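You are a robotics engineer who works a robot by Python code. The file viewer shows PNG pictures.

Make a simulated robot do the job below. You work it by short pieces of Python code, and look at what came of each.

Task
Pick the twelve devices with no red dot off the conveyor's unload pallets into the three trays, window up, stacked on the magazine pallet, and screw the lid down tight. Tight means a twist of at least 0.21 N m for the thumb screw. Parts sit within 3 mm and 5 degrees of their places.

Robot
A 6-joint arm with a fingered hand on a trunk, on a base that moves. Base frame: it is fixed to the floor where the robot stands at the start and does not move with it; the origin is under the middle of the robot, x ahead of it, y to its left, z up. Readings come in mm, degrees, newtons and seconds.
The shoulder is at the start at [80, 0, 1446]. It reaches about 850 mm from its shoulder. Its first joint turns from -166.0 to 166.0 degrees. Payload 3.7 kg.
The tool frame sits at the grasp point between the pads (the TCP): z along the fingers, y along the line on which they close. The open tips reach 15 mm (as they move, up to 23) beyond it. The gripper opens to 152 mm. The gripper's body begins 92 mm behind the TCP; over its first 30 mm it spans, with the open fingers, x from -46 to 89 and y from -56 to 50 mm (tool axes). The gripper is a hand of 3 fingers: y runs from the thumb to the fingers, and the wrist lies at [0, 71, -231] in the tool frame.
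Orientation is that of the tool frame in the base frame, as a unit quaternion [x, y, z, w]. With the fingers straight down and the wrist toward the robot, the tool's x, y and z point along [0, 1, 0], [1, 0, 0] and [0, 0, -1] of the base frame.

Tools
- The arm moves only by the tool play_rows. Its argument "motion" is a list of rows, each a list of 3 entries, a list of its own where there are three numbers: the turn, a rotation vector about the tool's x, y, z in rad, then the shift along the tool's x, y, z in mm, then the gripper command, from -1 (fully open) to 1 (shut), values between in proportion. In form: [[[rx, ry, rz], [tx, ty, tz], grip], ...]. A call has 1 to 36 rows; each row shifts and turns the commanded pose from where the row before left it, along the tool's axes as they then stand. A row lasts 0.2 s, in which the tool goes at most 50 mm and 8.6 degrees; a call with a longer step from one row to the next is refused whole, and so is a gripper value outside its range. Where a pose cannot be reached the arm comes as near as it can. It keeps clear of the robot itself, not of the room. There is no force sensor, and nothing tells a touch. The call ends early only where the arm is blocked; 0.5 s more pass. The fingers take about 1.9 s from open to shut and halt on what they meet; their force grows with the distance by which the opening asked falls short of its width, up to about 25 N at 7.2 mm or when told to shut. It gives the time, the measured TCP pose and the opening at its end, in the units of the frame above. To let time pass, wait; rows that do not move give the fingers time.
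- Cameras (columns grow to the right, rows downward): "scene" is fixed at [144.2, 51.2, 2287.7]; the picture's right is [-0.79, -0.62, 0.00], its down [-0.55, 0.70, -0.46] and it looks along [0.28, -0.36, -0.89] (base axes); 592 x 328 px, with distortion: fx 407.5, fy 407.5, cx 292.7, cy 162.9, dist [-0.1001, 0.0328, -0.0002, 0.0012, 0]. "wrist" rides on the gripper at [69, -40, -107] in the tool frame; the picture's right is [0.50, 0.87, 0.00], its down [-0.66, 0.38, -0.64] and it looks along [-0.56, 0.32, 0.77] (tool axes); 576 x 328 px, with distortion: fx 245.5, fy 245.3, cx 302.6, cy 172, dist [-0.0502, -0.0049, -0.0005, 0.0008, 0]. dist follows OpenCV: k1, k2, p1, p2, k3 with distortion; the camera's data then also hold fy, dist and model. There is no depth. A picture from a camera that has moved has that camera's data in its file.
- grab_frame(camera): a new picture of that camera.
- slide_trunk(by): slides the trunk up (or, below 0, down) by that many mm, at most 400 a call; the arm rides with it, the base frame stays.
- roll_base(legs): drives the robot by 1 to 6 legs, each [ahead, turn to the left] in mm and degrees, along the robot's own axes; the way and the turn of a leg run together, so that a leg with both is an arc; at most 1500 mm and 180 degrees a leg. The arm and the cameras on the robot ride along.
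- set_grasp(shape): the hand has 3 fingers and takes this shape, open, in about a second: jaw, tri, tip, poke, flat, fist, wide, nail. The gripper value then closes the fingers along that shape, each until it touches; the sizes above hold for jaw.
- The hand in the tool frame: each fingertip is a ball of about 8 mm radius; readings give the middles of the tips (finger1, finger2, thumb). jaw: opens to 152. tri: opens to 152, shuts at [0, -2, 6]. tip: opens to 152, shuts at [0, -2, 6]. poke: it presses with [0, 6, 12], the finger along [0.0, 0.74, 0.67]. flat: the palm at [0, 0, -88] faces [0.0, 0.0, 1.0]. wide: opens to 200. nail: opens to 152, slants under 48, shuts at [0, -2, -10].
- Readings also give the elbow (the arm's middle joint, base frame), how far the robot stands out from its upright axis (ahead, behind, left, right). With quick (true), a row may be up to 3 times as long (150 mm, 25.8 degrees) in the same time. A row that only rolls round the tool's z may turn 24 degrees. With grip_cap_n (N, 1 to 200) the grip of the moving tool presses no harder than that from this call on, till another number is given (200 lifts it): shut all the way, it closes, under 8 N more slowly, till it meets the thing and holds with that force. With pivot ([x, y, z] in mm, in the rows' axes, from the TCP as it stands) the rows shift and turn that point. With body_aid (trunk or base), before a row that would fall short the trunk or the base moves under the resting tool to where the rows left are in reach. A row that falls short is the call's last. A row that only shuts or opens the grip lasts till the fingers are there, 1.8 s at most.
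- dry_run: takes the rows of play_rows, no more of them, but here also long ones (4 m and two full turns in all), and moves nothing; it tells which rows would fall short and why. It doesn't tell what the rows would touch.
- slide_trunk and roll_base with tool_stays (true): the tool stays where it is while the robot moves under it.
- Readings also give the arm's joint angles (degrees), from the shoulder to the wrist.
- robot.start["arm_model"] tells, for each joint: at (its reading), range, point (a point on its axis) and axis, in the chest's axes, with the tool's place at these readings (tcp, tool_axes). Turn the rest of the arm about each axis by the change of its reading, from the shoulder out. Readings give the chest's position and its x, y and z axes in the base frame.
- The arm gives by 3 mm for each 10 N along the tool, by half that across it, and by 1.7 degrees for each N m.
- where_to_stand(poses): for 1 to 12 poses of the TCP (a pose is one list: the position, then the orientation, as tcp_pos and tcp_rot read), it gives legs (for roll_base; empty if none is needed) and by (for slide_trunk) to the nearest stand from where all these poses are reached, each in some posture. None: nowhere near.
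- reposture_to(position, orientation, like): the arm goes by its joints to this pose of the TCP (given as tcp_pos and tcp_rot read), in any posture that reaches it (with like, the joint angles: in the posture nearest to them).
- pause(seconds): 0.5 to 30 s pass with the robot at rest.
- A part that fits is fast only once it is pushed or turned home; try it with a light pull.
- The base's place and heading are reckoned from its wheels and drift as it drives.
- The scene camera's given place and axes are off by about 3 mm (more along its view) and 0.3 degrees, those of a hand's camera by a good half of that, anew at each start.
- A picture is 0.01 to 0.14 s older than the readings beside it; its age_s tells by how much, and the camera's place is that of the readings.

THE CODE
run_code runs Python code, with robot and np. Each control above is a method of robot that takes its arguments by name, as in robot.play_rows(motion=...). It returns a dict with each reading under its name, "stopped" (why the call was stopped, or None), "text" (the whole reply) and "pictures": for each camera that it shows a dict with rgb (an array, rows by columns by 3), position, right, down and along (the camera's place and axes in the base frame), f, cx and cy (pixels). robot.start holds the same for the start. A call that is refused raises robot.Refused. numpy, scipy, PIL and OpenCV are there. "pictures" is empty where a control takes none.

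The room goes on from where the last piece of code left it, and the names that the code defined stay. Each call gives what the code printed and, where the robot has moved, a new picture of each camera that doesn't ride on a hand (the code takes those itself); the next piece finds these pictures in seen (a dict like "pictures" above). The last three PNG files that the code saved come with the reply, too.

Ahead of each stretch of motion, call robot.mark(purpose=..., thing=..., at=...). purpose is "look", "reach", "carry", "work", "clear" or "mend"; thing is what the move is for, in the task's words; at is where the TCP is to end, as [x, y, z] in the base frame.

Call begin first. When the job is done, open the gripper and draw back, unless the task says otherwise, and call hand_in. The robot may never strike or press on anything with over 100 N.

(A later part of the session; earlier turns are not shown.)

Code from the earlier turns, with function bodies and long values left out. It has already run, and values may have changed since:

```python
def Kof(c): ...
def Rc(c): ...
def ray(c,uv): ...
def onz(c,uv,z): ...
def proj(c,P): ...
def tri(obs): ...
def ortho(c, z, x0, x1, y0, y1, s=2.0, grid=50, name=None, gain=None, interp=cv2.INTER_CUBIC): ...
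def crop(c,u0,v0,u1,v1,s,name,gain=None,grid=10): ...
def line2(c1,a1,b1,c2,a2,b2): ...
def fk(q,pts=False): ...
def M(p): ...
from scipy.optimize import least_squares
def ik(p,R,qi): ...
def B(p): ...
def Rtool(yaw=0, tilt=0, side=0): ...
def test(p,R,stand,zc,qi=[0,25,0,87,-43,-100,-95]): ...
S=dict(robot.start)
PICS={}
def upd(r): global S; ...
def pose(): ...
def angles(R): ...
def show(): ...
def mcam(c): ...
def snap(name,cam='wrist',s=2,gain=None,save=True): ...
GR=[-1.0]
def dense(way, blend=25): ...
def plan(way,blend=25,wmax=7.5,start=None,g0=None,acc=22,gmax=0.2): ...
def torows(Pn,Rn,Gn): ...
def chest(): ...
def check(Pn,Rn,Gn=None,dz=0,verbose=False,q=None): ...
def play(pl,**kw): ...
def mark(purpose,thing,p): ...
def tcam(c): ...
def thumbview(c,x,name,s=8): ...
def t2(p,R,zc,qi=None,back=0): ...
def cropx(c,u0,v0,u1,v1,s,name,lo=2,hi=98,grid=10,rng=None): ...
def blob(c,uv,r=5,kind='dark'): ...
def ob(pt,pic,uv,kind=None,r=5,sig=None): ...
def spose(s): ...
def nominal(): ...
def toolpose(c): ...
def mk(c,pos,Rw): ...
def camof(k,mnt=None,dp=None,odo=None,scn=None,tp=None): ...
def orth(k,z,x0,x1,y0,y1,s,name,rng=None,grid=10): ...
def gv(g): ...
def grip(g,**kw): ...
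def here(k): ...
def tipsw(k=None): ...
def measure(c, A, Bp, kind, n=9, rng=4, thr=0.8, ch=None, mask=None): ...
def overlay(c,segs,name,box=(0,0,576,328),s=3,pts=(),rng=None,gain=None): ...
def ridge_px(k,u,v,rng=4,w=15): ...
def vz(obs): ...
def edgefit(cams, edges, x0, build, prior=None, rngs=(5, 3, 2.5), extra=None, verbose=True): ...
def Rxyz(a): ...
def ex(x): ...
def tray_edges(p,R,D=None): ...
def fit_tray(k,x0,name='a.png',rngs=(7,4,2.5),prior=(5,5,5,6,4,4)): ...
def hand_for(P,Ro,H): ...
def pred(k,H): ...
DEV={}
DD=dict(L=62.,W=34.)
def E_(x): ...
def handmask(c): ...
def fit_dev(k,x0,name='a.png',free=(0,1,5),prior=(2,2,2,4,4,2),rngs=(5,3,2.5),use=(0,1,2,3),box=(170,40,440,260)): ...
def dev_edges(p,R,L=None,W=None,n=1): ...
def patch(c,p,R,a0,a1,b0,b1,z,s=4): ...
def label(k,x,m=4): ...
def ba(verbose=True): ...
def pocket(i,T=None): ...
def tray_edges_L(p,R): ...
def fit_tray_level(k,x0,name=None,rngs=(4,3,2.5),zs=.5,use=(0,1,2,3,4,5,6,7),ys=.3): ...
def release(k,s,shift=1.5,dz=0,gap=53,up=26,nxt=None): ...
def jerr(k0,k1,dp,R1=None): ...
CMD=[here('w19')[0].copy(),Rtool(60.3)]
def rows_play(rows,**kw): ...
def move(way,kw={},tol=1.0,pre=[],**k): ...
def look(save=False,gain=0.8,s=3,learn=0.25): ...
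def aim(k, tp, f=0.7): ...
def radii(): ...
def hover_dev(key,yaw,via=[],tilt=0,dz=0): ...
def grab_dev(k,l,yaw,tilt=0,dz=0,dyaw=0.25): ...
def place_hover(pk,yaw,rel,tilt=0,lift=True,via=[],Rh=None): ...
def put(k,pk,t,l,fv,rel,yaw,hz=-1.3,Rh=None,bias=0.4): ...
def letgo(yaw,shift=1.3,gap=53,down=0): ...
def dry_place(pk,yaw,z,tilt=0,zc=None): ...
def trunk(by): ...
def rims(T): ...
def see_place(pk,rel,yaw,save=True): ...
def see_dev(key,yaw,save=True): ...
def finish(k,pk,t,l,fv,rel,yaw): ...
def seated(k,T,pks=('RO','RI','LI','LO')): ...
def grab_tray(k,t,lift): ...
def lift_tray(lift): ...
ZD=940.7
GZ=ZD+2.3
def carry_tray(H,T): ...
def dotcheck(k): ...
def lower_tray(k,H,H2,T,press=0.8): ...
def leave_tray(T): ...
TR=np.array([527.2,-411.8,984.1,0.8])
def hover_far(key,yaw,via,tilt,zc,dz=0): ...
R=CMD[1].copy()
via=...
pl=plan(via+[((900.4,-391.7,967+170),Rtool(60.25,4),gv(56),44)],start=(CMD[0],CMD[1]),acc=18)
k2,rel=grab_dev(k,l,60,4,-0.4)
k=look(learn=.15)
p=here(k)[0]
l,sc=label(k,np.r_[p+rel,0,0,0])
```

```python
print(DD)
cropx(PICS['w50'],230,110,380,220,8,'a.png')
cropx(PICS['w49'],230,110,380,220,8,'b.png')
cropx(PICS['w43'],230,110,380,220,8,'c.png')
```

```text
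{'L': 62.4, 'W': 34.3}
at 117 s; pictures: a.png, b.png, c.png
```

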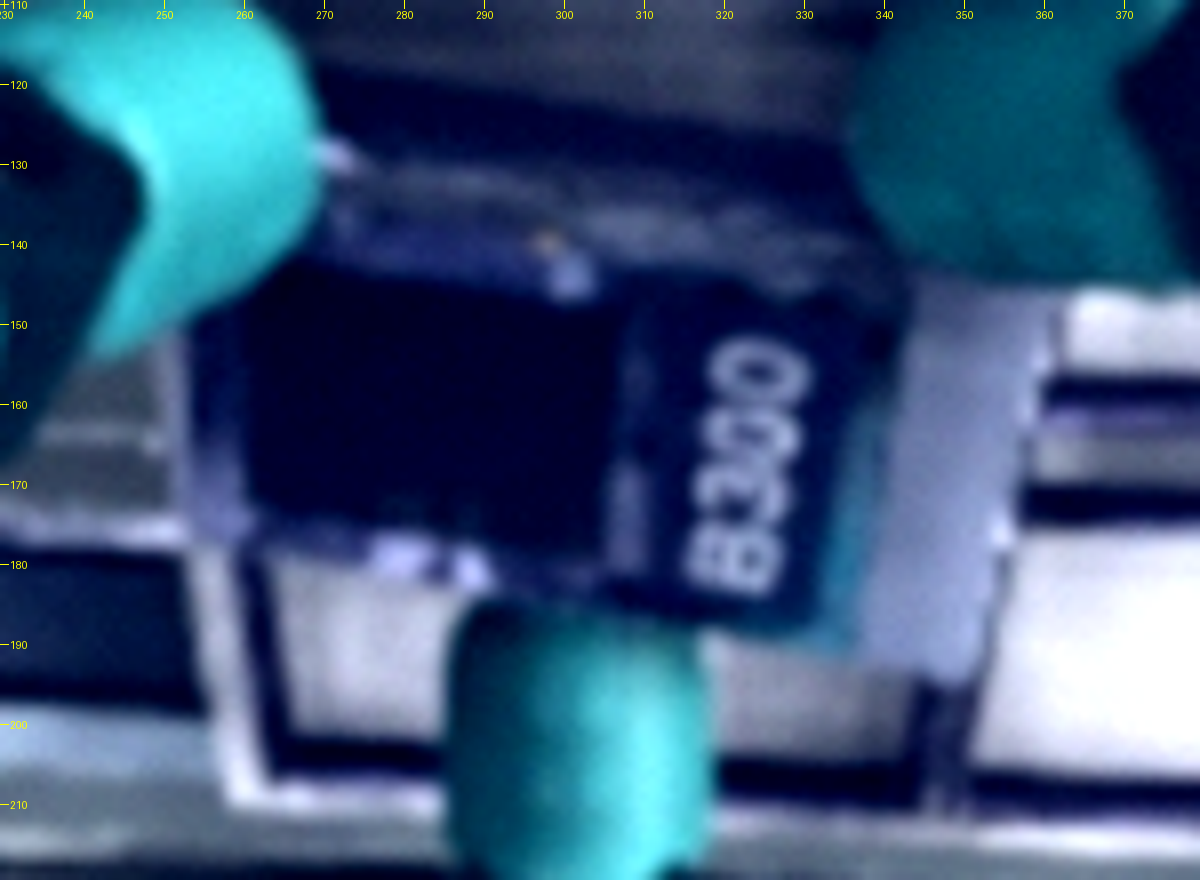

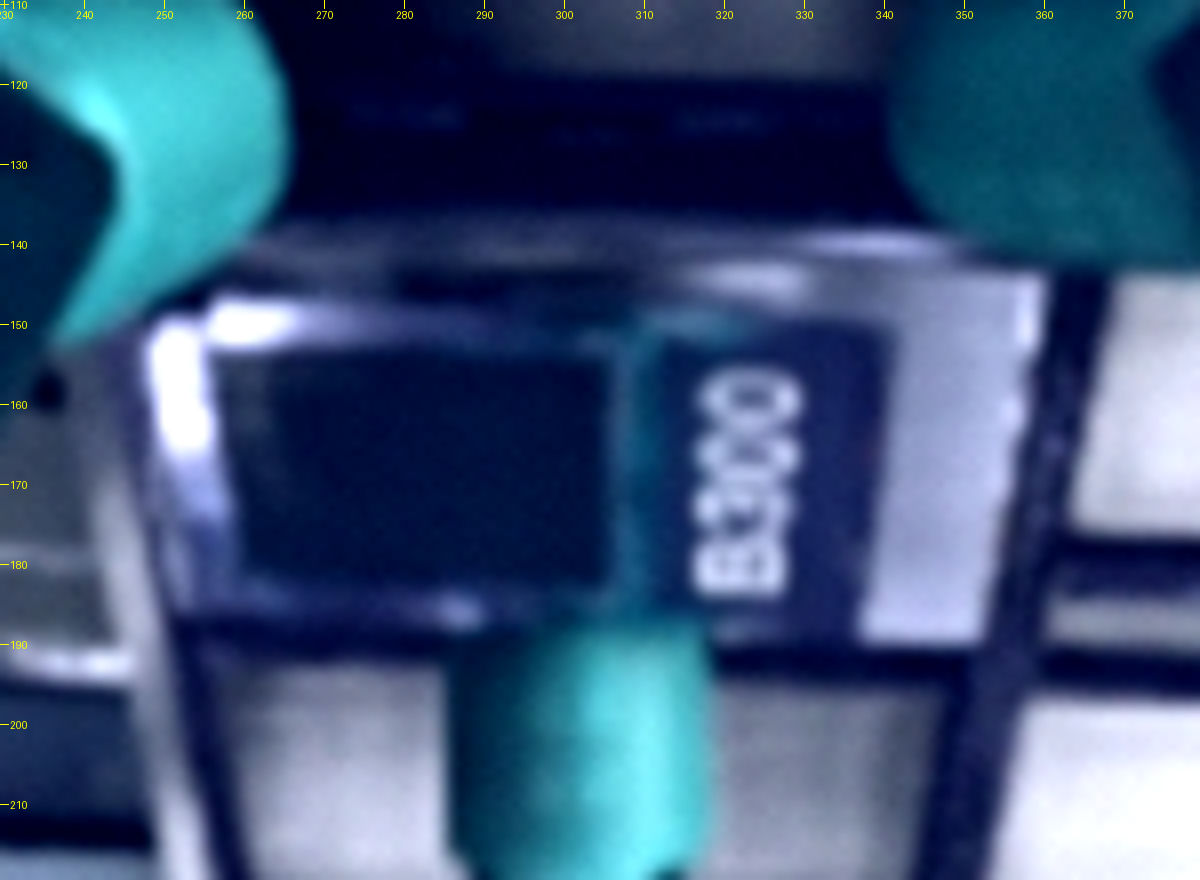

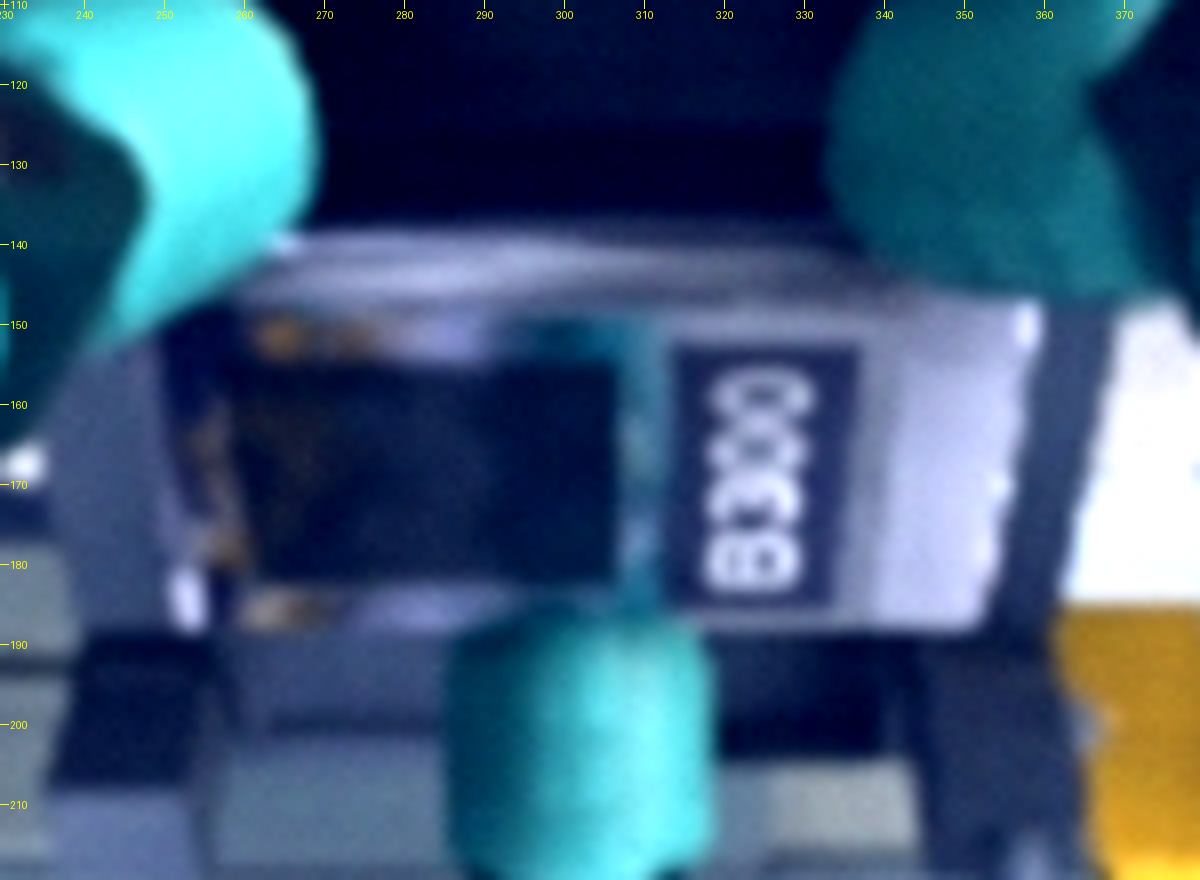

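```python
a49=[(351.5,189.5),(337.5,189.5),(259.5,182.5),(305.5,183),(305.5,154),(322,180),(323.5,159)]
a50=[(352,194.5),(336.5,191.5),(260.5,173.5),(305.5,179),(307,147),(321,180),(324.5,156)]
c0_=np.array([898.46,-384.35,940.7])
P0=np.array([onz(camof('w49'),q,z) for q,z in zip(a49,[940.7,941,942,942,942,942.2,942.2])])-c0_
p=here('w50')[0]
r=least_squares(lambda x:np.r_[(proj(camof('w50'),x[:3]+P0@Rxyz(x[3:]).T)-a50).ravel(),(x[1]-(p[1]+8.5))/1.5,(x[2]-(p[2]-3))/4],np.r_[p+rel,0,0,0]);print(r.x,r.x[:3]-p,r.fun.round(1))
Rd=Rxyz(r.x[3:]);print('tips in device frame',((tipsw('w50')-r.x[:3])@Rd).round(1))
print('corners',(r.x[:3]+np.array([[a_,b_,0] for a_ in(-31,31) for b_ in(-17,17)])@Rd.T).round(1))
```

```text
[ 898.89 -383.96  958.73    7.66   10.41   -1.33] [ 0.04  7.35 -3.64] [-0.8 -0.2  0.3  0.6  0.4 -0.2 -0.5  0.9  0.1  0.9  0.5 -1.3 -0.1 -0.5 -0.8 -0.2]
tips in device frame [[-24.2 -24.   -4.4]
 [ -0.5  24.6  -5.4]
 [ 24.3 -20.3   7.3]]
corners [[ 867.6 -400.1  962.1]
 [ 869.2 -366.4  966.6]
 [ 928.6 -401.5  950.9]
 [ 930.2 -367.8  955.4]]
at 117 s; pictures: none, as the robot has not moved
```

```python
qi=list(S['joint angles'])
for tilt in (1,1.5,2,2.5):
  for zc in (1160,1180,1200):
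    print(tilt,zc,t2((900.4,-391.7,941),Rtool(60,tilt),zc,qi),'|',t2((900.4,-391.7,967),Rtool(60,tilt),zc,qi))
p,R=here('w50');xd=r.x.copy();Hd=(R.T@(xd[:3]-p),R.T@Rxyz(xd[3:]))
ph,Rh=hand_for([900.2,-383.6,941.5],Rxyz([1.5,1.5,0]),Hd);print(ph,angles(Rh),t2(ph,Rh,1240,qi))
```

```text
1 1160 [   1   85   13  -22  -63 -144] e3 elb [ 567 -365 1166] | [   1   87   13  -22  -65 -145] e3 elb [ 567 -365 1180]
1 1180 [   1   83   13  -23  -62 -143] e3 elb [ 567 -365 1174] | [   1   86   13  -22  -64 -144] e3 elb [ 567 -365 1189]
1 1200 [   1   81   13  -23  -60 -142] e3 elb [ 567 -365 1183] | [   1   84   13  -23  -62 -144] e3 elb [ 567 -365 1198]
1.5 1160 [   1   85   13  -22  -63 -144] e1 elb [ 567 -365 1165] | [   1   87   13  -22  -65 -145] e2 elb [ 567 -365 1180]
1.5 1180 [   1   83   13  -23  -61 -143] e1 elb [ 567 -365 1174] | [   1   86   13  -22  -64 -144] e1 elb [ 567 -365 1189]
1.5 1200 [   1   81   13  -23  -60 -142] e2 elb [ 567 -365 1183] | [   1   84   13  -23  -62 -143] e1 elb [ 567 -365 1198]
2 1160 [   1   85   13  -23  -63 -144] e0 elb [ 567 -365 1165] | [   1   87   13  -22  -65 -145] e1 elb [ 567 -365 1180]
2 1180 [   1   83   13  -23  -61 -143] e0 elb [ 567 -365 1174] | [   1   86   13  -22  -63 -144] e0 elb [ 567 -365 1189]
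2 1200 [   1   81   13  -23  -59 -142] e1 elb [ 567 -365 1183] | [   1   84   13  -23  -62 -143] e0 elb [ 567 -365 1197]
2.5 1160 [   1   81   23  -22  -67 -146] e0 elb [ 567 -365 1141] | [   1   85   20  -22  -68 -146] e0 elb [ 567 -365 1163]
2.5 1180 [   1   79   22  -22  -65 -145] e0 elb [ 566 -365 1150] | [   1   82   22  -22  -68 -146] e0 elb [ 567 -365 1165]
2.5 1200 [   1   78   21  -23  -63 -144] e0 elb [ 565 -365 1164] | [   1   80   23  -22  -66 -145] e0 elb [ 566 -365 1173]
[ 899.79 -390.52  945.88] [61.82 12.79 -5.82] [  -1   58   53  -28  -64 -147] e0 elb [ 532 -355 1090]
at 117 s; pictures: none, as the robot has not moved
```

```python
mark('mend','device hanging askew, back into its nest',ph)
tp=aim('w50',ph,.5)+[.5,.3,0]
move([(tp+[0,0,11],Rh,GR[0],8,3),(tp+[0,0,1.5],Rh,GR[0],5)],wmax=4)
k=look(learn=.1);p,R=here(k);xp=pred(k,Hd);print(xp);l,sc=label(k,xp);print(l,sc,radii(),tipsw(k).round(1))
overlay(camof(k),[e[:2] for e in dev_edges(np.array([900.1,-383.5,940.7]),Rxyz([0,0,.25]))],'pick.png',(170,60,420,250),5,gain=.75)
```

```text
rows 7 ik err 0.0 qmin [  -1.   59.    0.   30.  -28.  -67. -147.] qmax [   1.   72.    0.   54.  -22.  -64. -145.] elbow zmin [ 533. -354. 1093.]
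w51 t 118.2 p [ 900.02 -390.76  949.84] [61.6  13.09 -5.77] lag [-0.62 -0.47  1.36] [ 0.1  -0.32 -0.19] gap 48.0 q [-1.3, 58.9, 0.0, 52.1, -27.8, -63.9, -146.3]
[ 900.48 -383.84  945.47    1.6     1.18   -0.19]
[ 900.39 -383.49  945.48] 0.7808358073234558 [30.2 32.5 27.9] [[ 876.1 -407.6  940.9]
 [ 900.  -359.1  940.7]
 [ 924.8 -404.4  951.7]]
at 118 s; pictures: scene, pick.png
```

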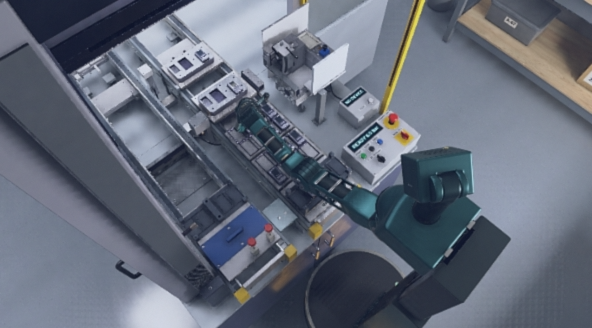

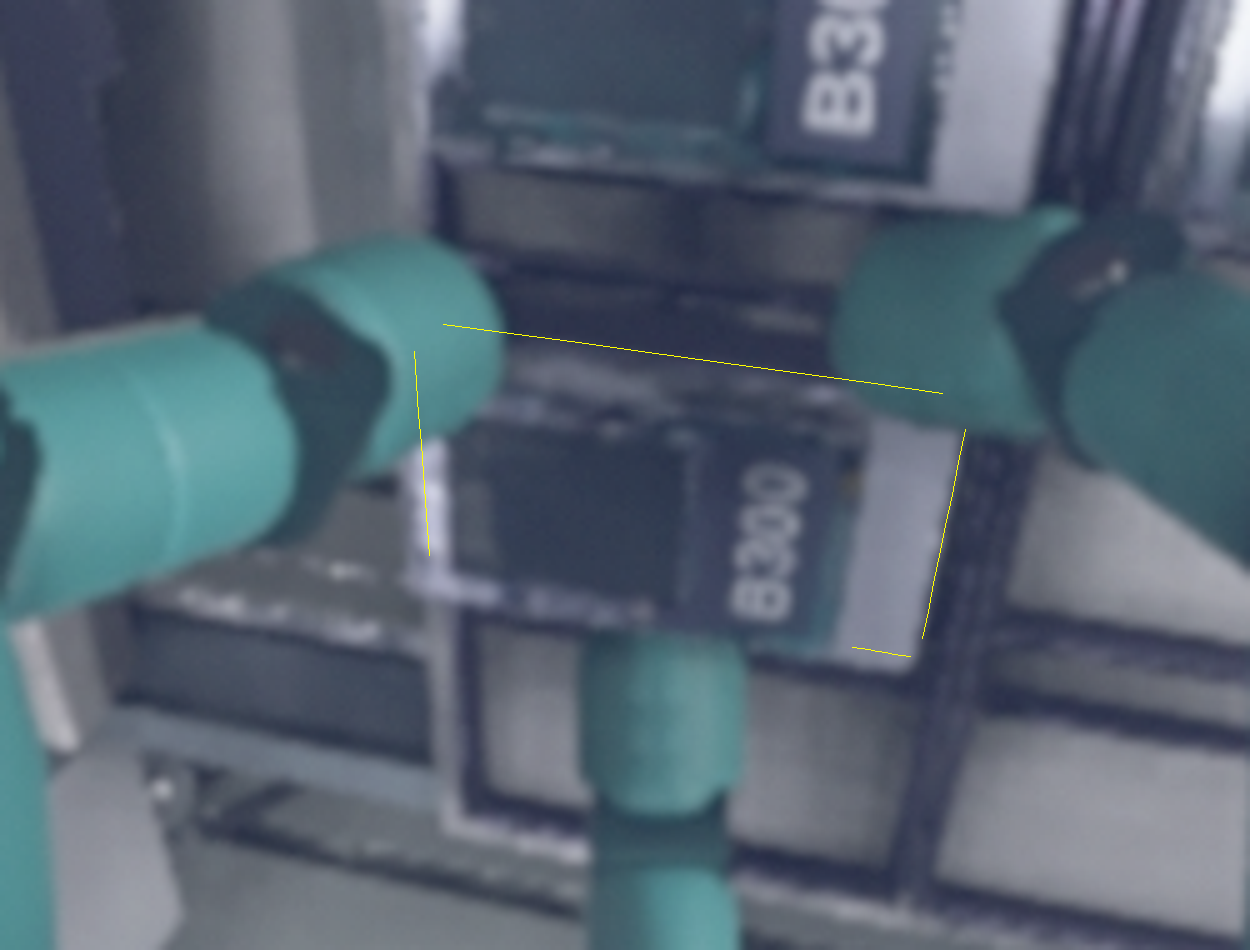

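```python
R=CMD[1].copy();dn=(R.T@np.array([0,0,-2.0])).tolist()
rows_play([[[0,0,0],dn,GR[0]],[[0,0,0],dn,GR[0]],[[0,0,0],[0,0,0],GR[0]],[[0,0,0],[0,0,0],gv(55)],[[0,0,0],[0,0,0],gv(55)],[[0,0,0],[0,0,0],gv(55)]])
p=CMD[0].copy();tp=np.array([900.2,-391.6,GZ+22])
mark('mend','device, row 4 place 2, deeper grip',np.r_[tp[:2],GZ])
move([(p+[0,0,12],R,GR[0],10,4),(tp+[0,0,50],Rtool(60.25,2.8),gv(56),25)],wmax=5)
trunk(-50)
k,l,sc=see_dev((4,2),60)
```

```text
rows 6 ik err 0.0 qmin [  -1.   58.    0.   25.  -28.  -70. -148.] qmax [   1.   79.    0.   53.  -22.  -64. -146.] elbow zmin [ 532. -354. 1092.]
chest z 1186.9 tcp [ 899.55 -390.81  964.6 ]
w52 t 123.1 p [ 899.34 -391.44  963.73] [60.25  2.9   0.15] lag [-0.86  0.16  0.23] [ 0.15 -0.1  -0.  ] gap 54.7 q [0.9, 80.2, 0.0, 23.8, -21.5, -67.1, -146.0]
edges [(0, 0, 16, -0.0), (0, 1, 9, 0.1), (0, 2, 2, -0.6)]
w52 dev [ 901.02 -382.58  940.7     0.      0.      2.6 ] +- [0.08 0.07 0.34] rel TCP [  1.68   8.86 -23.03]
label [ 900.41 -381.19  940.7 ] 0.86 shift [0.02 2.16] radii [36.2 35.5 36. ]
at 123 s; pictures: scene, pick.png
```

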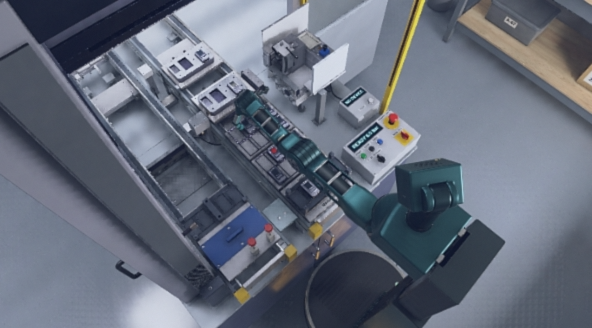

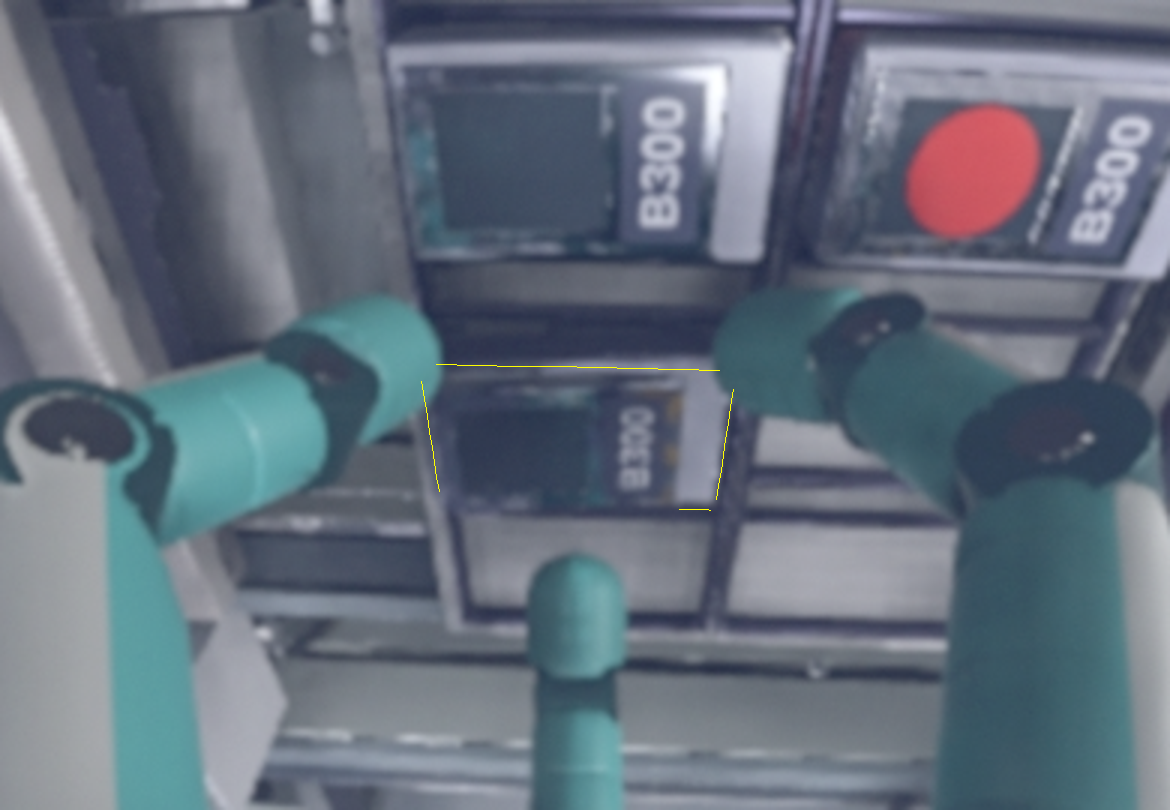

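```python
cropx(PICS['w48'],240,100,370,190,9,'a.png')
cropx(PICS['w52'],240,100,370,190,9,'b.png')
for kk in ('w48','w52'):
    print(label(kk,np.r_[900.2,-437.7,ZD,0,0,.25]))
```

```text
(array([ 900.04, -437.92,  940.7 ]), 0.975231409072876)
(array([ 899.04, -437.55,  940.7 ]), 0.9644559621810913)
at 123 s; pictures: a.png, b.png
```

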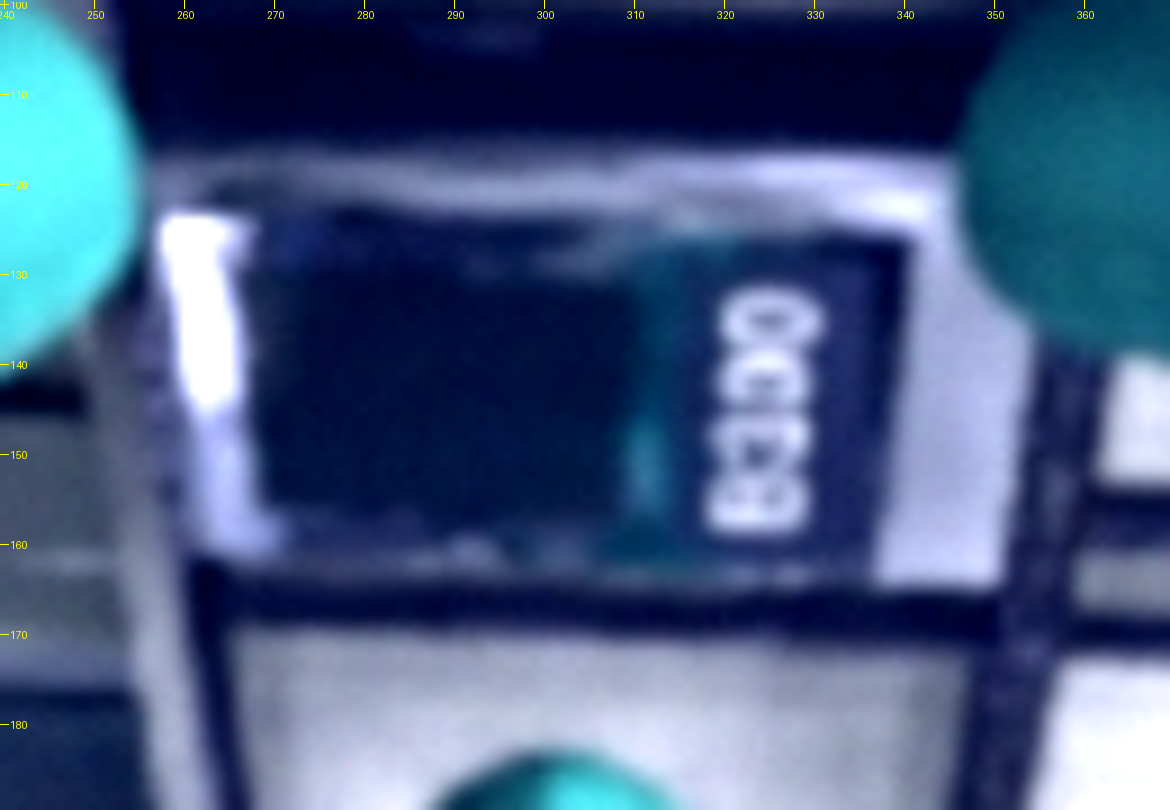

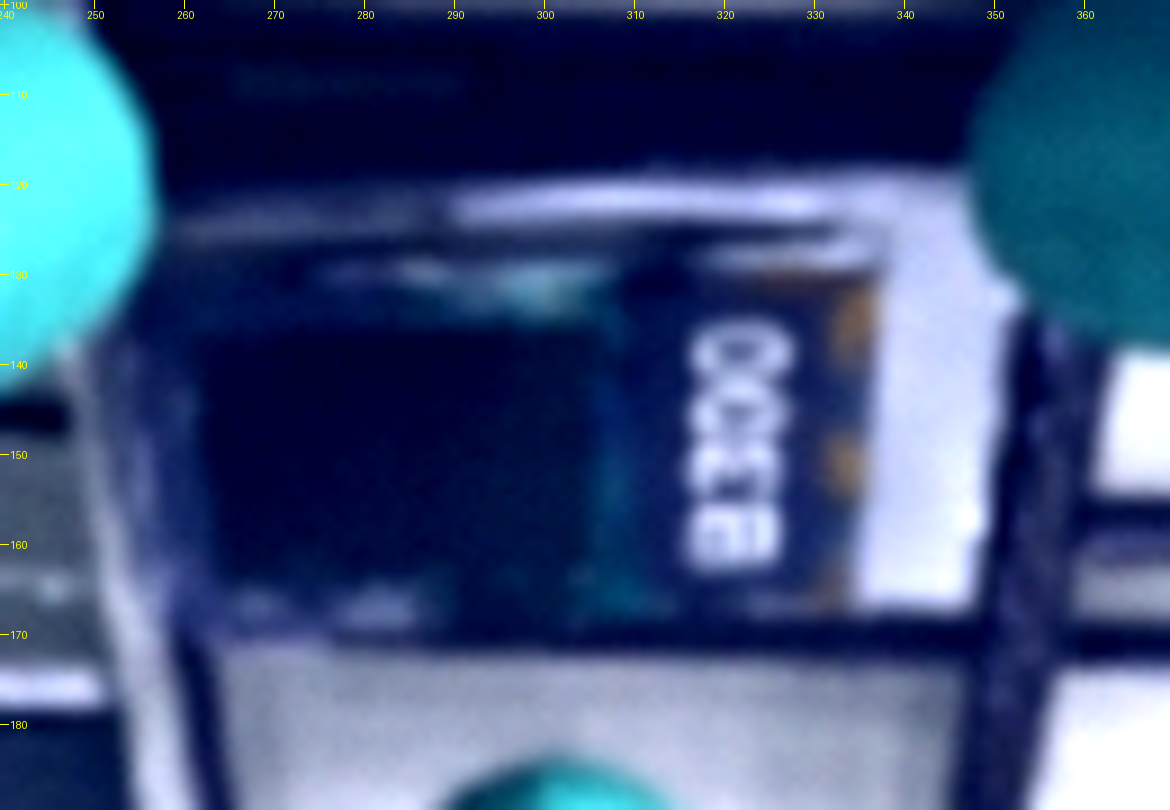

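```python
a48=[(350.3,164.3),(336.8,164),(341,126),(323.7,155),(325.2,135),(269,155.5),(266.5,129),(263,161.5)]
a52=[(347.3,166.8),(334.5,167),(337.3,130),(320.7,159.3),(321.7,138.7),(263.8,164),(261,136.5),(259,170.5)]
c0_=np.array([900.05,-383.5,940.7])
P0=np.array([onz(camof('w48'),q,z) for q,z in zip(a48,[940.7,941,941,942.2,942.2,942,942,941])])-c0_
for wy in (.3,2):
    r=least_squares(lambda x:np.r_[(proj(camof('w52'),x[:3]+P0@Rxyz(x[3:]).T)-a52).ravel(),(x[1]+383.2)/wy/2,x[5]/wy/2],np.r_[c0_,0,0,0]);print(r.x,r.fun.round(1))
    print('corners',(r.x[:3]+np.array([[a_,b_,0] for a_ in(-31,31) for b_ in(-17,17)])@Rxyz(r.x[3:]).T).round(1).tolist())
```

```text
[ 900.46 -382.52  944.41   -0.99   -5.21    0.26] [ 0.6 -0.2 -0.2  0.3  0.9 -1.   0.3  0.   0.6  0.4 -0.  -0.3 -0.6  0.2 -1.6 -0.4  1.1  0.4]
corners [[869.6, -399.7, 941.9], [869.5, -365.7, 941.3], [931.4, -399.4, 947.5], [931.3, -365.4, 946.9]]
[ 900.59 -381.04  942.44    0.09   -4.58    0.79] [ 0.3 -0.1 -0.4  0.4  0.  -0.8  0.   0.1  0.   0.5  0.7 -0.3  0.   0.4 -0.7 -0.3  0.5  0.2]
corners [[869.9, -398.5, 939.9], [869.5, -364.5, 940.0], [931.7, -397.6, 944.9], [931.3, -363.6, 944.9]]
at 123 s; pictures: none, as the robot has not moved
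```

```python
R=Rtool(60.4,4.6);tp=aim(k,[901.2,-382.4-8.3,944.3])
move([(tp+[0,0,12],R,GR[0],12,0),(tp,R,GR[0],6)])
rows_play([[[0,0,0],[0,0,0],gv(42)]],grip_cap_n=6)
k2=look(learn=0.15);p=here(k2)[0];print(radii(),tipsw(k2).round(1))
l2,sc=label(k2,np.r_[900.5,-382.5,943.3,0,-5,0]);print(l2,sc,l2-p)
cropx(PICS[k2],230,110,380,220,8,'a.png')
```

```text
rows 3 ik err 0.0 qmin [   1.   74.    0.   25.  -21.  -69. -147.] qmax [   1.   80.    0.   33.  -21.  -67. -146.] elbow zmin [ 561. -365. 1128.]
w53 t 125.3 p [ 900.9  -393.56  944.78] [60.19  4.71  0.07] lag [-0.76 -2.78  0.6 ] [ 0.09 -0.11 -0.21] gap 48.3 q [1.0, 73.9, 0.0, 33.3, -21.3, -68.4, -146.7]
[34.1 33.6 28.8] [[ 871.9 -410.6  936.4]
 [ 901.1 -360.   939. ]
 [ 926.2 -407.9  941.7]]
[ 900.59 -382.84  943.31] 0.8467916250228882 [-0.3  10.72 -1.47]
at 125 s; pictures: scene, a.png
```

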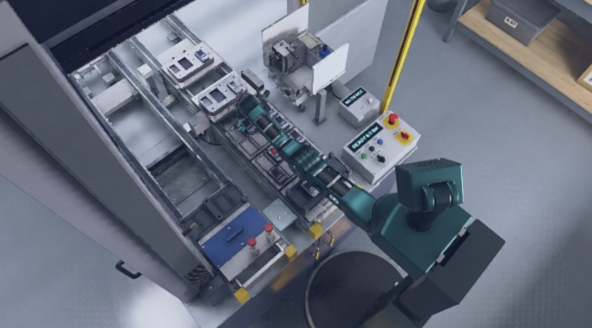

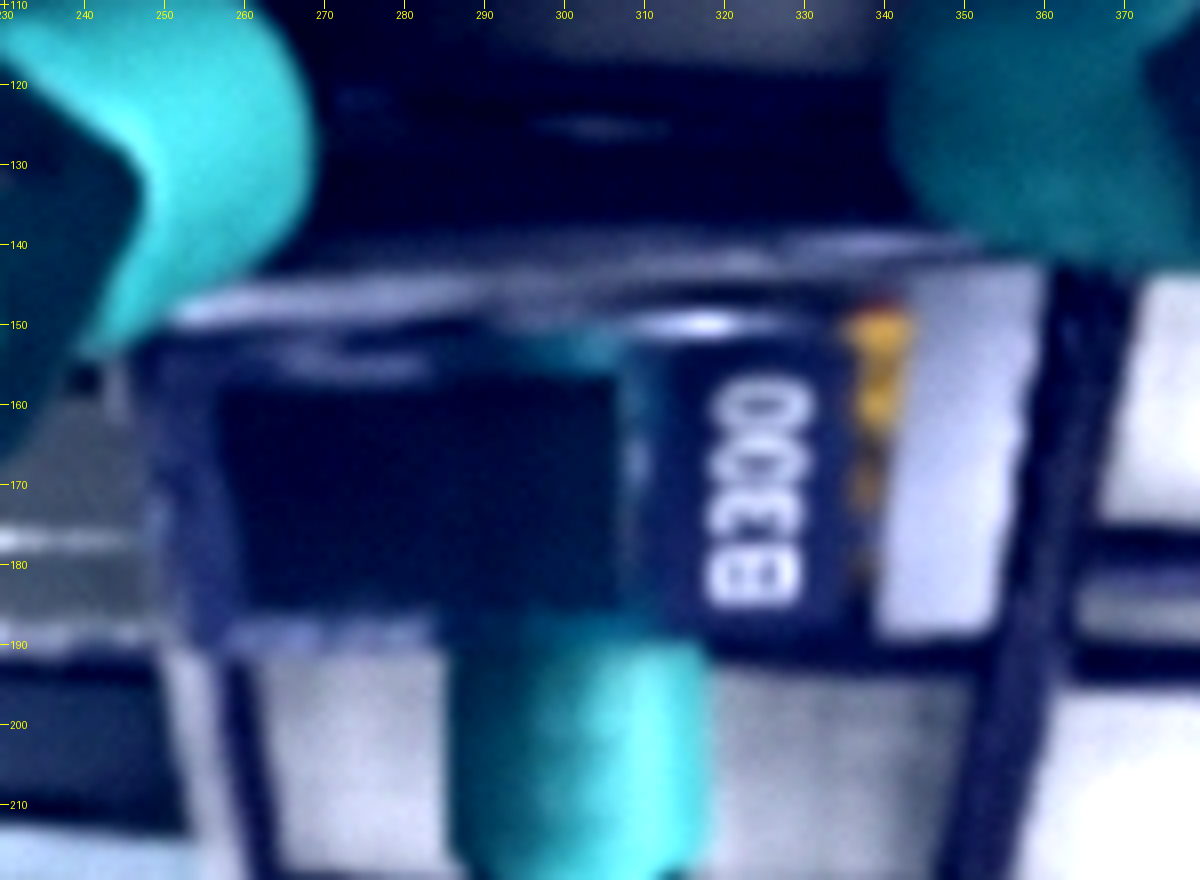

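```python
mark('carry','device to its pocket in the tray',pocket('LO')+[0,-9,0])
p=CMD[0].copy();move([(p+[0,0,9],CMD[1],GR[0],9,0),(p+[0,0,22],CMD[1],GR[0],16)])
k=look(learn=.15);p=here(k)[0];l,sc=label(k,np.r_[p+[0,9.9,-1.5],0,-4.7,0]);print(l-p,sc,radii(),tipsw(k).round(1))
cropx(PICS[k],230,110,380,220,8,'a.png')
```

```text
rows 3 ik err 0.0 qmin [   1.   74.    0.   33.  -21.  -70. -147.] qmax [   1.   76.    0.   33.  -21.  -68. -147.] elbow zmin [ 561. -365. 1127.]
w54 t 126.4 p [ 900.57 -391.05  965.98] [60.31  4.66  0.08] lag [-0.97  0.15 -0.29] [ 0.08 -0.05 -0.06] gap 46.8 q [0.8, 76.2, 0.0, 32.8, -21.1, -70.2, -147.3]
[-0.34 10.68 -1.53] 0.8518403768539429 [29.5 33.6 27.7] [[ 876.  -406.6  959. ]
 [ 900.7 -357.5  960.2]
 [ 925.  -404.9  962. ]]
at 126 s; pictures: scene, a.png
```

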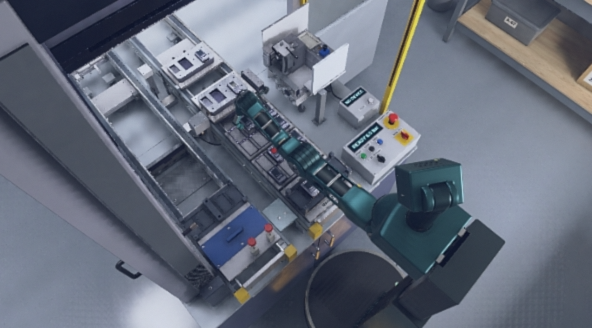

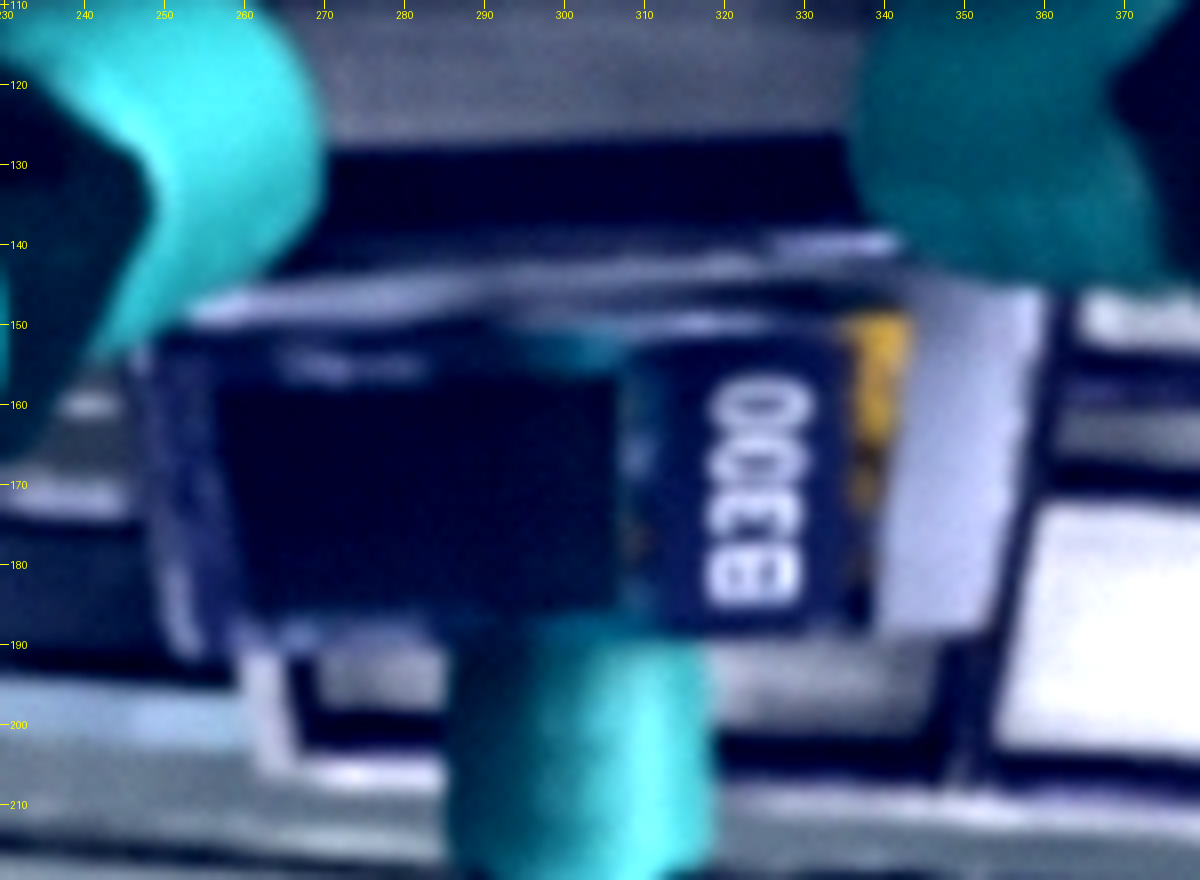

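```python
def trunk_under(zc):
    t0=S['time_s'];p0=pose()[0];r=upd(robot.slide_trunk(by=float(zc-S['chest position'][2]),tool_stays=True))
    if r['stopped']: print('STOPPED',r['text'])
    p,R=pose();print('chest z',S['chest position'][2],'tcp moved',p-p0,'off cmd',p-CMD[0],'took',S['time_s']-t0)
    CMD[0]=(CMD[0]+p)/2 if np.linalg.norm(p-CMD[0])<3 else p.copy()
rel=np.array([-0.3,10.2,-1.5])
Rh=Rtool(60+TR[3]-1.8,0.3)
print(t2((810,-378,1005),Rh,1187,qi),t2((810,-378,1005),Rh,1390,qi),t2((527,-326,1021),Rh,1390,qi))
move([(CMD[0]+[-8,1,22],CMD[1],GR[0],25,14),((810,-378,1005),Rh,GR[0],36)],acc=18)
trunk_under(1390)
place_hover('LO',60,rel,lift=False,Rh=Rh)
k,t,l,fv=see_place('LO',rel,60)
```

```text
[  -1   64   73  -22 -101 -156] e0 elb [ 544 -355 1068] [  -1   46   65  -22  -77 -147] e0 elb [ 491 -359 1177] [ -17    8  138  -33 -113 -151] e0 elb [ 298 -350 1056]
rows 5 ik err 0.0 qmin [  -1.   64.    0.   32.  -22. -101. -156.] qmax [   1.   76.    0.   73.  -20.  -70. -147.] elbow zmin [ 544. -355. 1068.]
chest z 1392.2 tcp moved [ 0.51 -0.02 -0.1 ] off cmd [ 1.34 -0.45 -0.7 ] took 3.6999999999999886
rows 10 ik err 0.0 qmin [ -17.    5.    0.   64.  -32. -112. -152.] qmax [  -1.   46.    0.  137.  -22.  -76. -146.] elbow zmin [ 282. -356. 1055.]
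w55 t 134.3 p [ 525.74 -325.59 1002.47] [59.04  0.27  0.06] lag [-0.44  0.62 -1.13] [0.06 0.03 0.04] gap 47.6 q [-17.1, 4.6, 0.0, 135.7, -31.9, -109.1, -148.3]
w55 tray [ 527.23 -411.8   983.25    1.07] +- [0.24 3.   0.21 0.25]
label [ 525.66 -314.78 1000.97] 0.85 rel [-0.08 10.81 -1.5 ] finger v 9.5 radii [30.9 33.6 27.7] off pocket [-0.24  2.02 16.87]
at 134 s; pictures: scene, place.png
```

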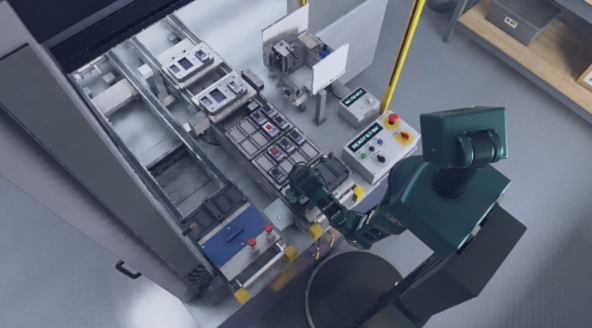

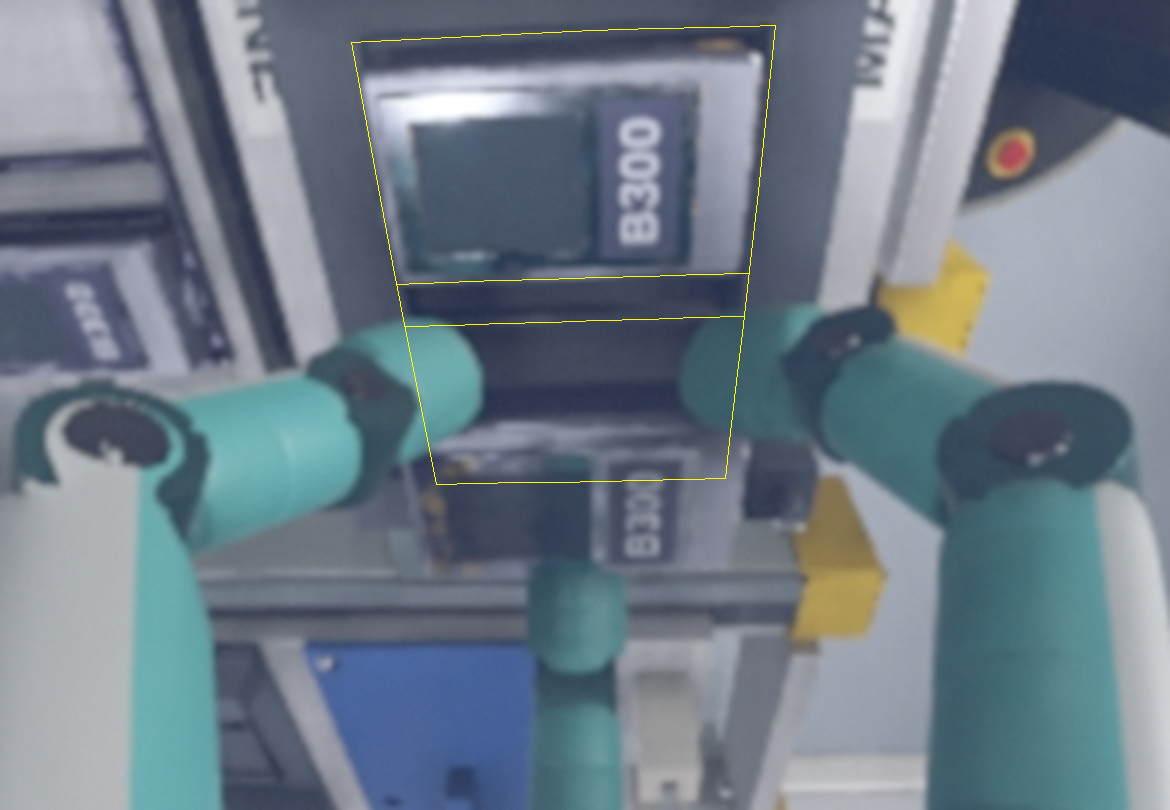

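```python
x0=np.r_[pocket('LI',t)+[0,0,-5.2],0,0,t[3]];print('LI off',label(k,x0)[0]-x0[:3])
put(k,'LO',t,l,fv,rel,60,hz=-3.0,bias=0.5)
k,t,l,fv=see_place('LO',rel,60)
print('LI off',label(k,x0)[0]-x0[:3],tipsw(k).round(1))
```

```text
LI off [ 0.35 -0.4   0.  ]
rows 4 ik err 0.0 qmin [ -17.    2.    0.  133.  -32. -109. -148.] qmax [ -17.    5.    0.  136.  -31. -105. -146.] elbow zmin [ 267. -361. 1052.]
w56 t 135.7 p [ 525.98 -327.07  983.85] [59.07  0.18  0.1 ] lag [-0.23 -0.27  0.66] [0.08 0.11 0.06] gap 47.8 q [-16.9, 2.2, 0.0, 133.4, -31.0, -105.0, -145.7]
w56 tray [ 527.21 -411.8   983.03    0.93] +- [0.2  3.   0.17 0.23]
label [ 525.83 -316.33  982.35] 0.83 rel [-0.14 10.74 -1.5 ] finger v 9.5 radii [30.9 33.6 27.7] off pocket [-0.05  0.48 -1.75]
LI off [ 0.61 -0.84  0.  ] [[ 498.8 -341.8  978.4]
 [ 526.4 -293.5  978.1]
 [ 549.7 -341.4  978. ]]
at 136 s; pictures: scene, place.png
```

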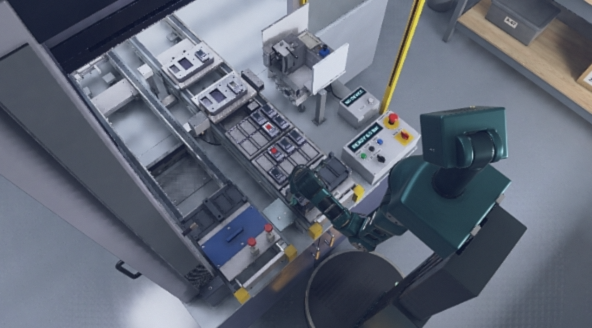

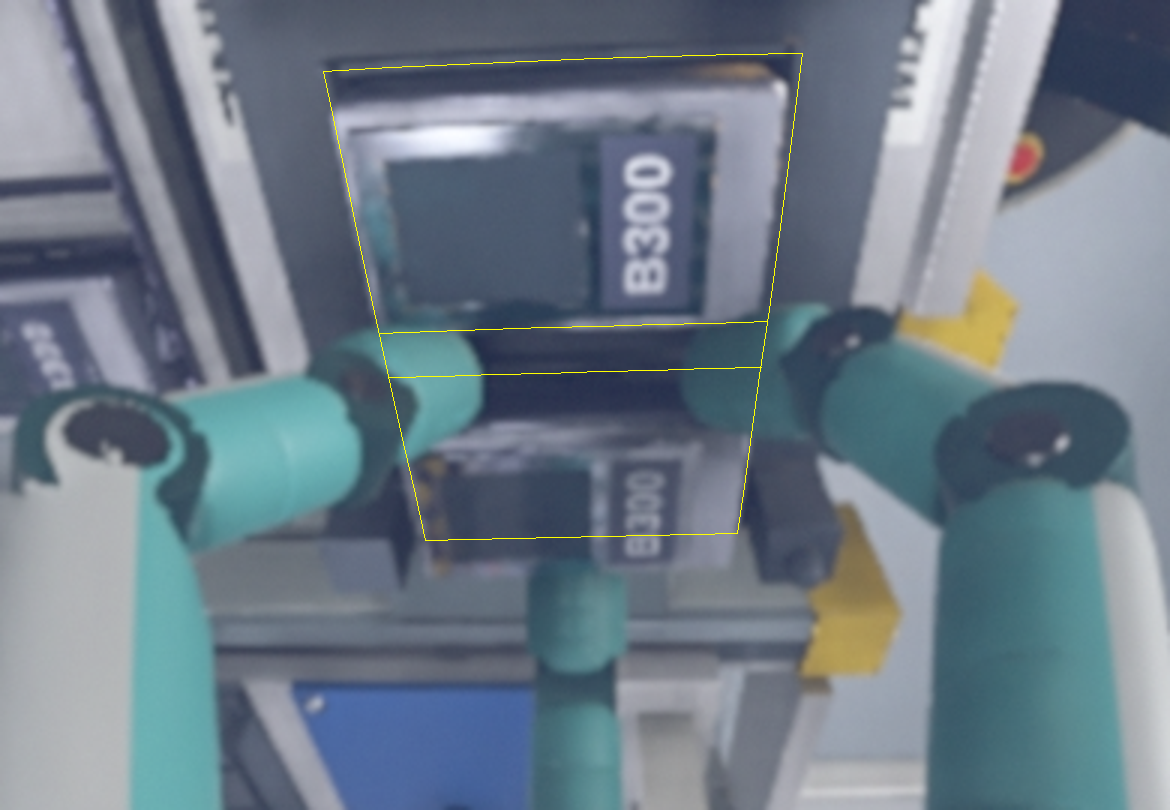

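```python
via=letgo(60,down=1.8)
via+=[((585,-322,1018),Rtool(40),gv(56),40,30)]
hover_dev((1,1),0,via)
k,l,sc=see_dev((1,1),0)
```

```text
rows 13 ik err 24.6 qmin [ -17.    2.    0.   86.  -46. -115. -148.] qmax [ -13.   29.    0.  135.  -31. -104.  -96.] elbow zmin [ 266. -361. 1052.]
[ 526. -326.  981.] [ -17.    2.    0.  133.  -31. -104. -145.] 0.0 elb [ 266. -361. 1052.]
[ 526. -325.  989.] [ -17.    3.    0.  134.  -31. -106. -146.] 0.0 elb [ 272. -359. 1053.]
[ 526. -325. 1001.] [ -17.    4.    0.  135.  -32. -109. -148.] 0.0 elb [ 280. -356. 1055.]
[ 534. -324. 1014.] [ -17.    8.    0.  135.  -34. -112. -148.] 0.0 elb [ 298. -349. 1059.]
[ 555. -323. 1015.] [ -17.   12.    0.  129.  -37. -113. -144.] 0.0 elb [ 319. -342. 1065.]
[ 576. -323. 1015.] [ -16.   15.    0.  123.  -40. -114. -139.] 0.0 elb [ 340. -336. 1072.]
[ 593. -322. 1012.] [ -16.   18.    0.  118.  -43. -115. -133.] 0.0 elb [ 355. -331. 1079.]
[ 606. -322. 1008.] [ -16.   20.    0.  113.  -45. -115. -127.] 4.2 elb [ 365. -329. 1084.]
[ 619. -322. 1002.] [ -15.   22.    0.  107.  -46. -115. -120.] 8.9 elb [ 375. -327. 1089.]
[ 632. -322.  996.] [ -15.   24.    0.  101.  -46. -115. -113.] 14.3 elb [ 386. -325. 1095.]
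[ 645. -322.  989.] [ -14.   26.    0.   95.  -46. -115. -106.] 20.1 elb [ 398. -324. 1102.]
[ 654. -321.  984.] [ -13.   28.    0.   90.  -46. -115. -101.] 24.6 elb [ 407. -323. 1108.]
[ 658. -321.  977.] [ -13.   29.    0.   87.  -45. -115.  -98.] 23.2 elb [ 412. -323. 1111.]
[ 658. -321.  967.] [ -13.   29.    0.   86.  -45. -115.  -96.] 17.8 elb [ 411. -323. 1111.]
rows 13 ik err 24.6 qmin [ -17.    2.    0.   86.  -46. -115. -148.] qmax [ -13.   29.    0.  135.  -31. -104.  -96.] elbow zmin [ 266. -361. 1052.]
Traceback (most recent call last):
  File "code86", line 3, in <module>
    hover_dev((1,1),0,via)
    ~~~~~~~~~^^^^^^^^^^^^^
  File "code43", line 29, in hover_dev
    move(via+[(tp+[0,0,16],R,gv(56),42,16),(tp,R,gv(56),14)],acc=18)
    ~~~~^^^^^^^^^^^^^^^^^^^^^^^^^^^^^^^^^^^^^^^^^^^^^^^^^^^^^^^^^^^^
  File "code43", line 12, in move
    if e>tol: check(*pl,verbose=True);raise RuntimeError('out of reach')
                                      ^^^^^^^^^^^^^^^^^^^^^^^^^^^^^^^^^^
RuntimeError: out of reach
at 137 s; pictures: scene
```

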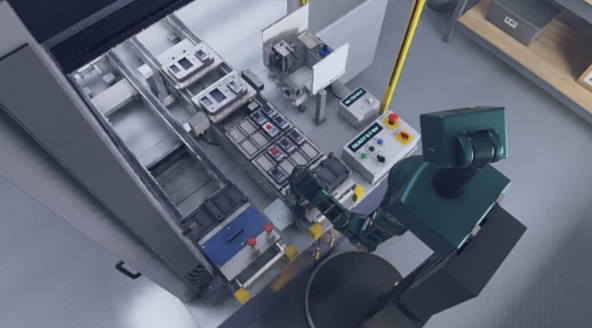

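```python
move([(CMD[0]+[0,1,12],CMD[1].copy(),GR[0],8)])
trunk(62)
k=look(learn=0);seated(k,TR,('LI','LO'))
hover_dev((1,1),0,[((600,-322,1030),Rtool(30),gv(56),40,30)])
k,l,sc=see_dev((1,1),0)
```

```text
rows 2 ik err 0.0 qmin [ -17.    2.    0.  133.  -32. -107. -147.] qmax [ -17.    3.    0.  134.  -31. -104. -145.] elbow zmin [ 266. -361. 1052.]
chest z 1451.9 tcp [ 525.98 -323.47 1055.8 ]
w57 t 139.0 p [ 525.55 -323.38 1055.4 ] [59.02  0.27  0.03] lag [-0.6   1.19  1.65] [-0.01 -0.01 -0.01] gap 52.6 q [-17.5, 3.7, 0.0, 134.6, -31.8, -107.6, -146.9]
LI label off [0.84 0.17] 0.95
LO label off [0.63 2.1 ] 0.91
rows 11 ik err 0.0 qmin [ -17.    3.    0.   76.  -44. -113. -147.] qmax [ -13.   28.    0.  134.  -32. -107.  -87.] elbow zmin [ 275. -358. 1113.]
w58 t 141.7 p [ 658.89 -321.01  968.02] [ 0.26  0.22 -0.13] lag [0.49 0.39 1.02] [-0.13 -0.22  0.01] gap 55.1 q [-13.5, 27.9, 0.0, 76.8, -41.7, -111.4, -87.3]
edges [(0, 0, 5, -0.1), (0, 1, 12, 0.0)]
w58 dev [ 659.15 -329.53  940.7     0.      0.     -0.08] +- [0.06 0.19 0.44] rel TCP [  0.25  -8.52 -27.32]
label [ 659.49 -329.54  940.7 ] 0.92 shift [1.09 0.16] radii [35.5 35.1 36.2]
at 142 s; pictures: scene, a.png, pick.png
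```

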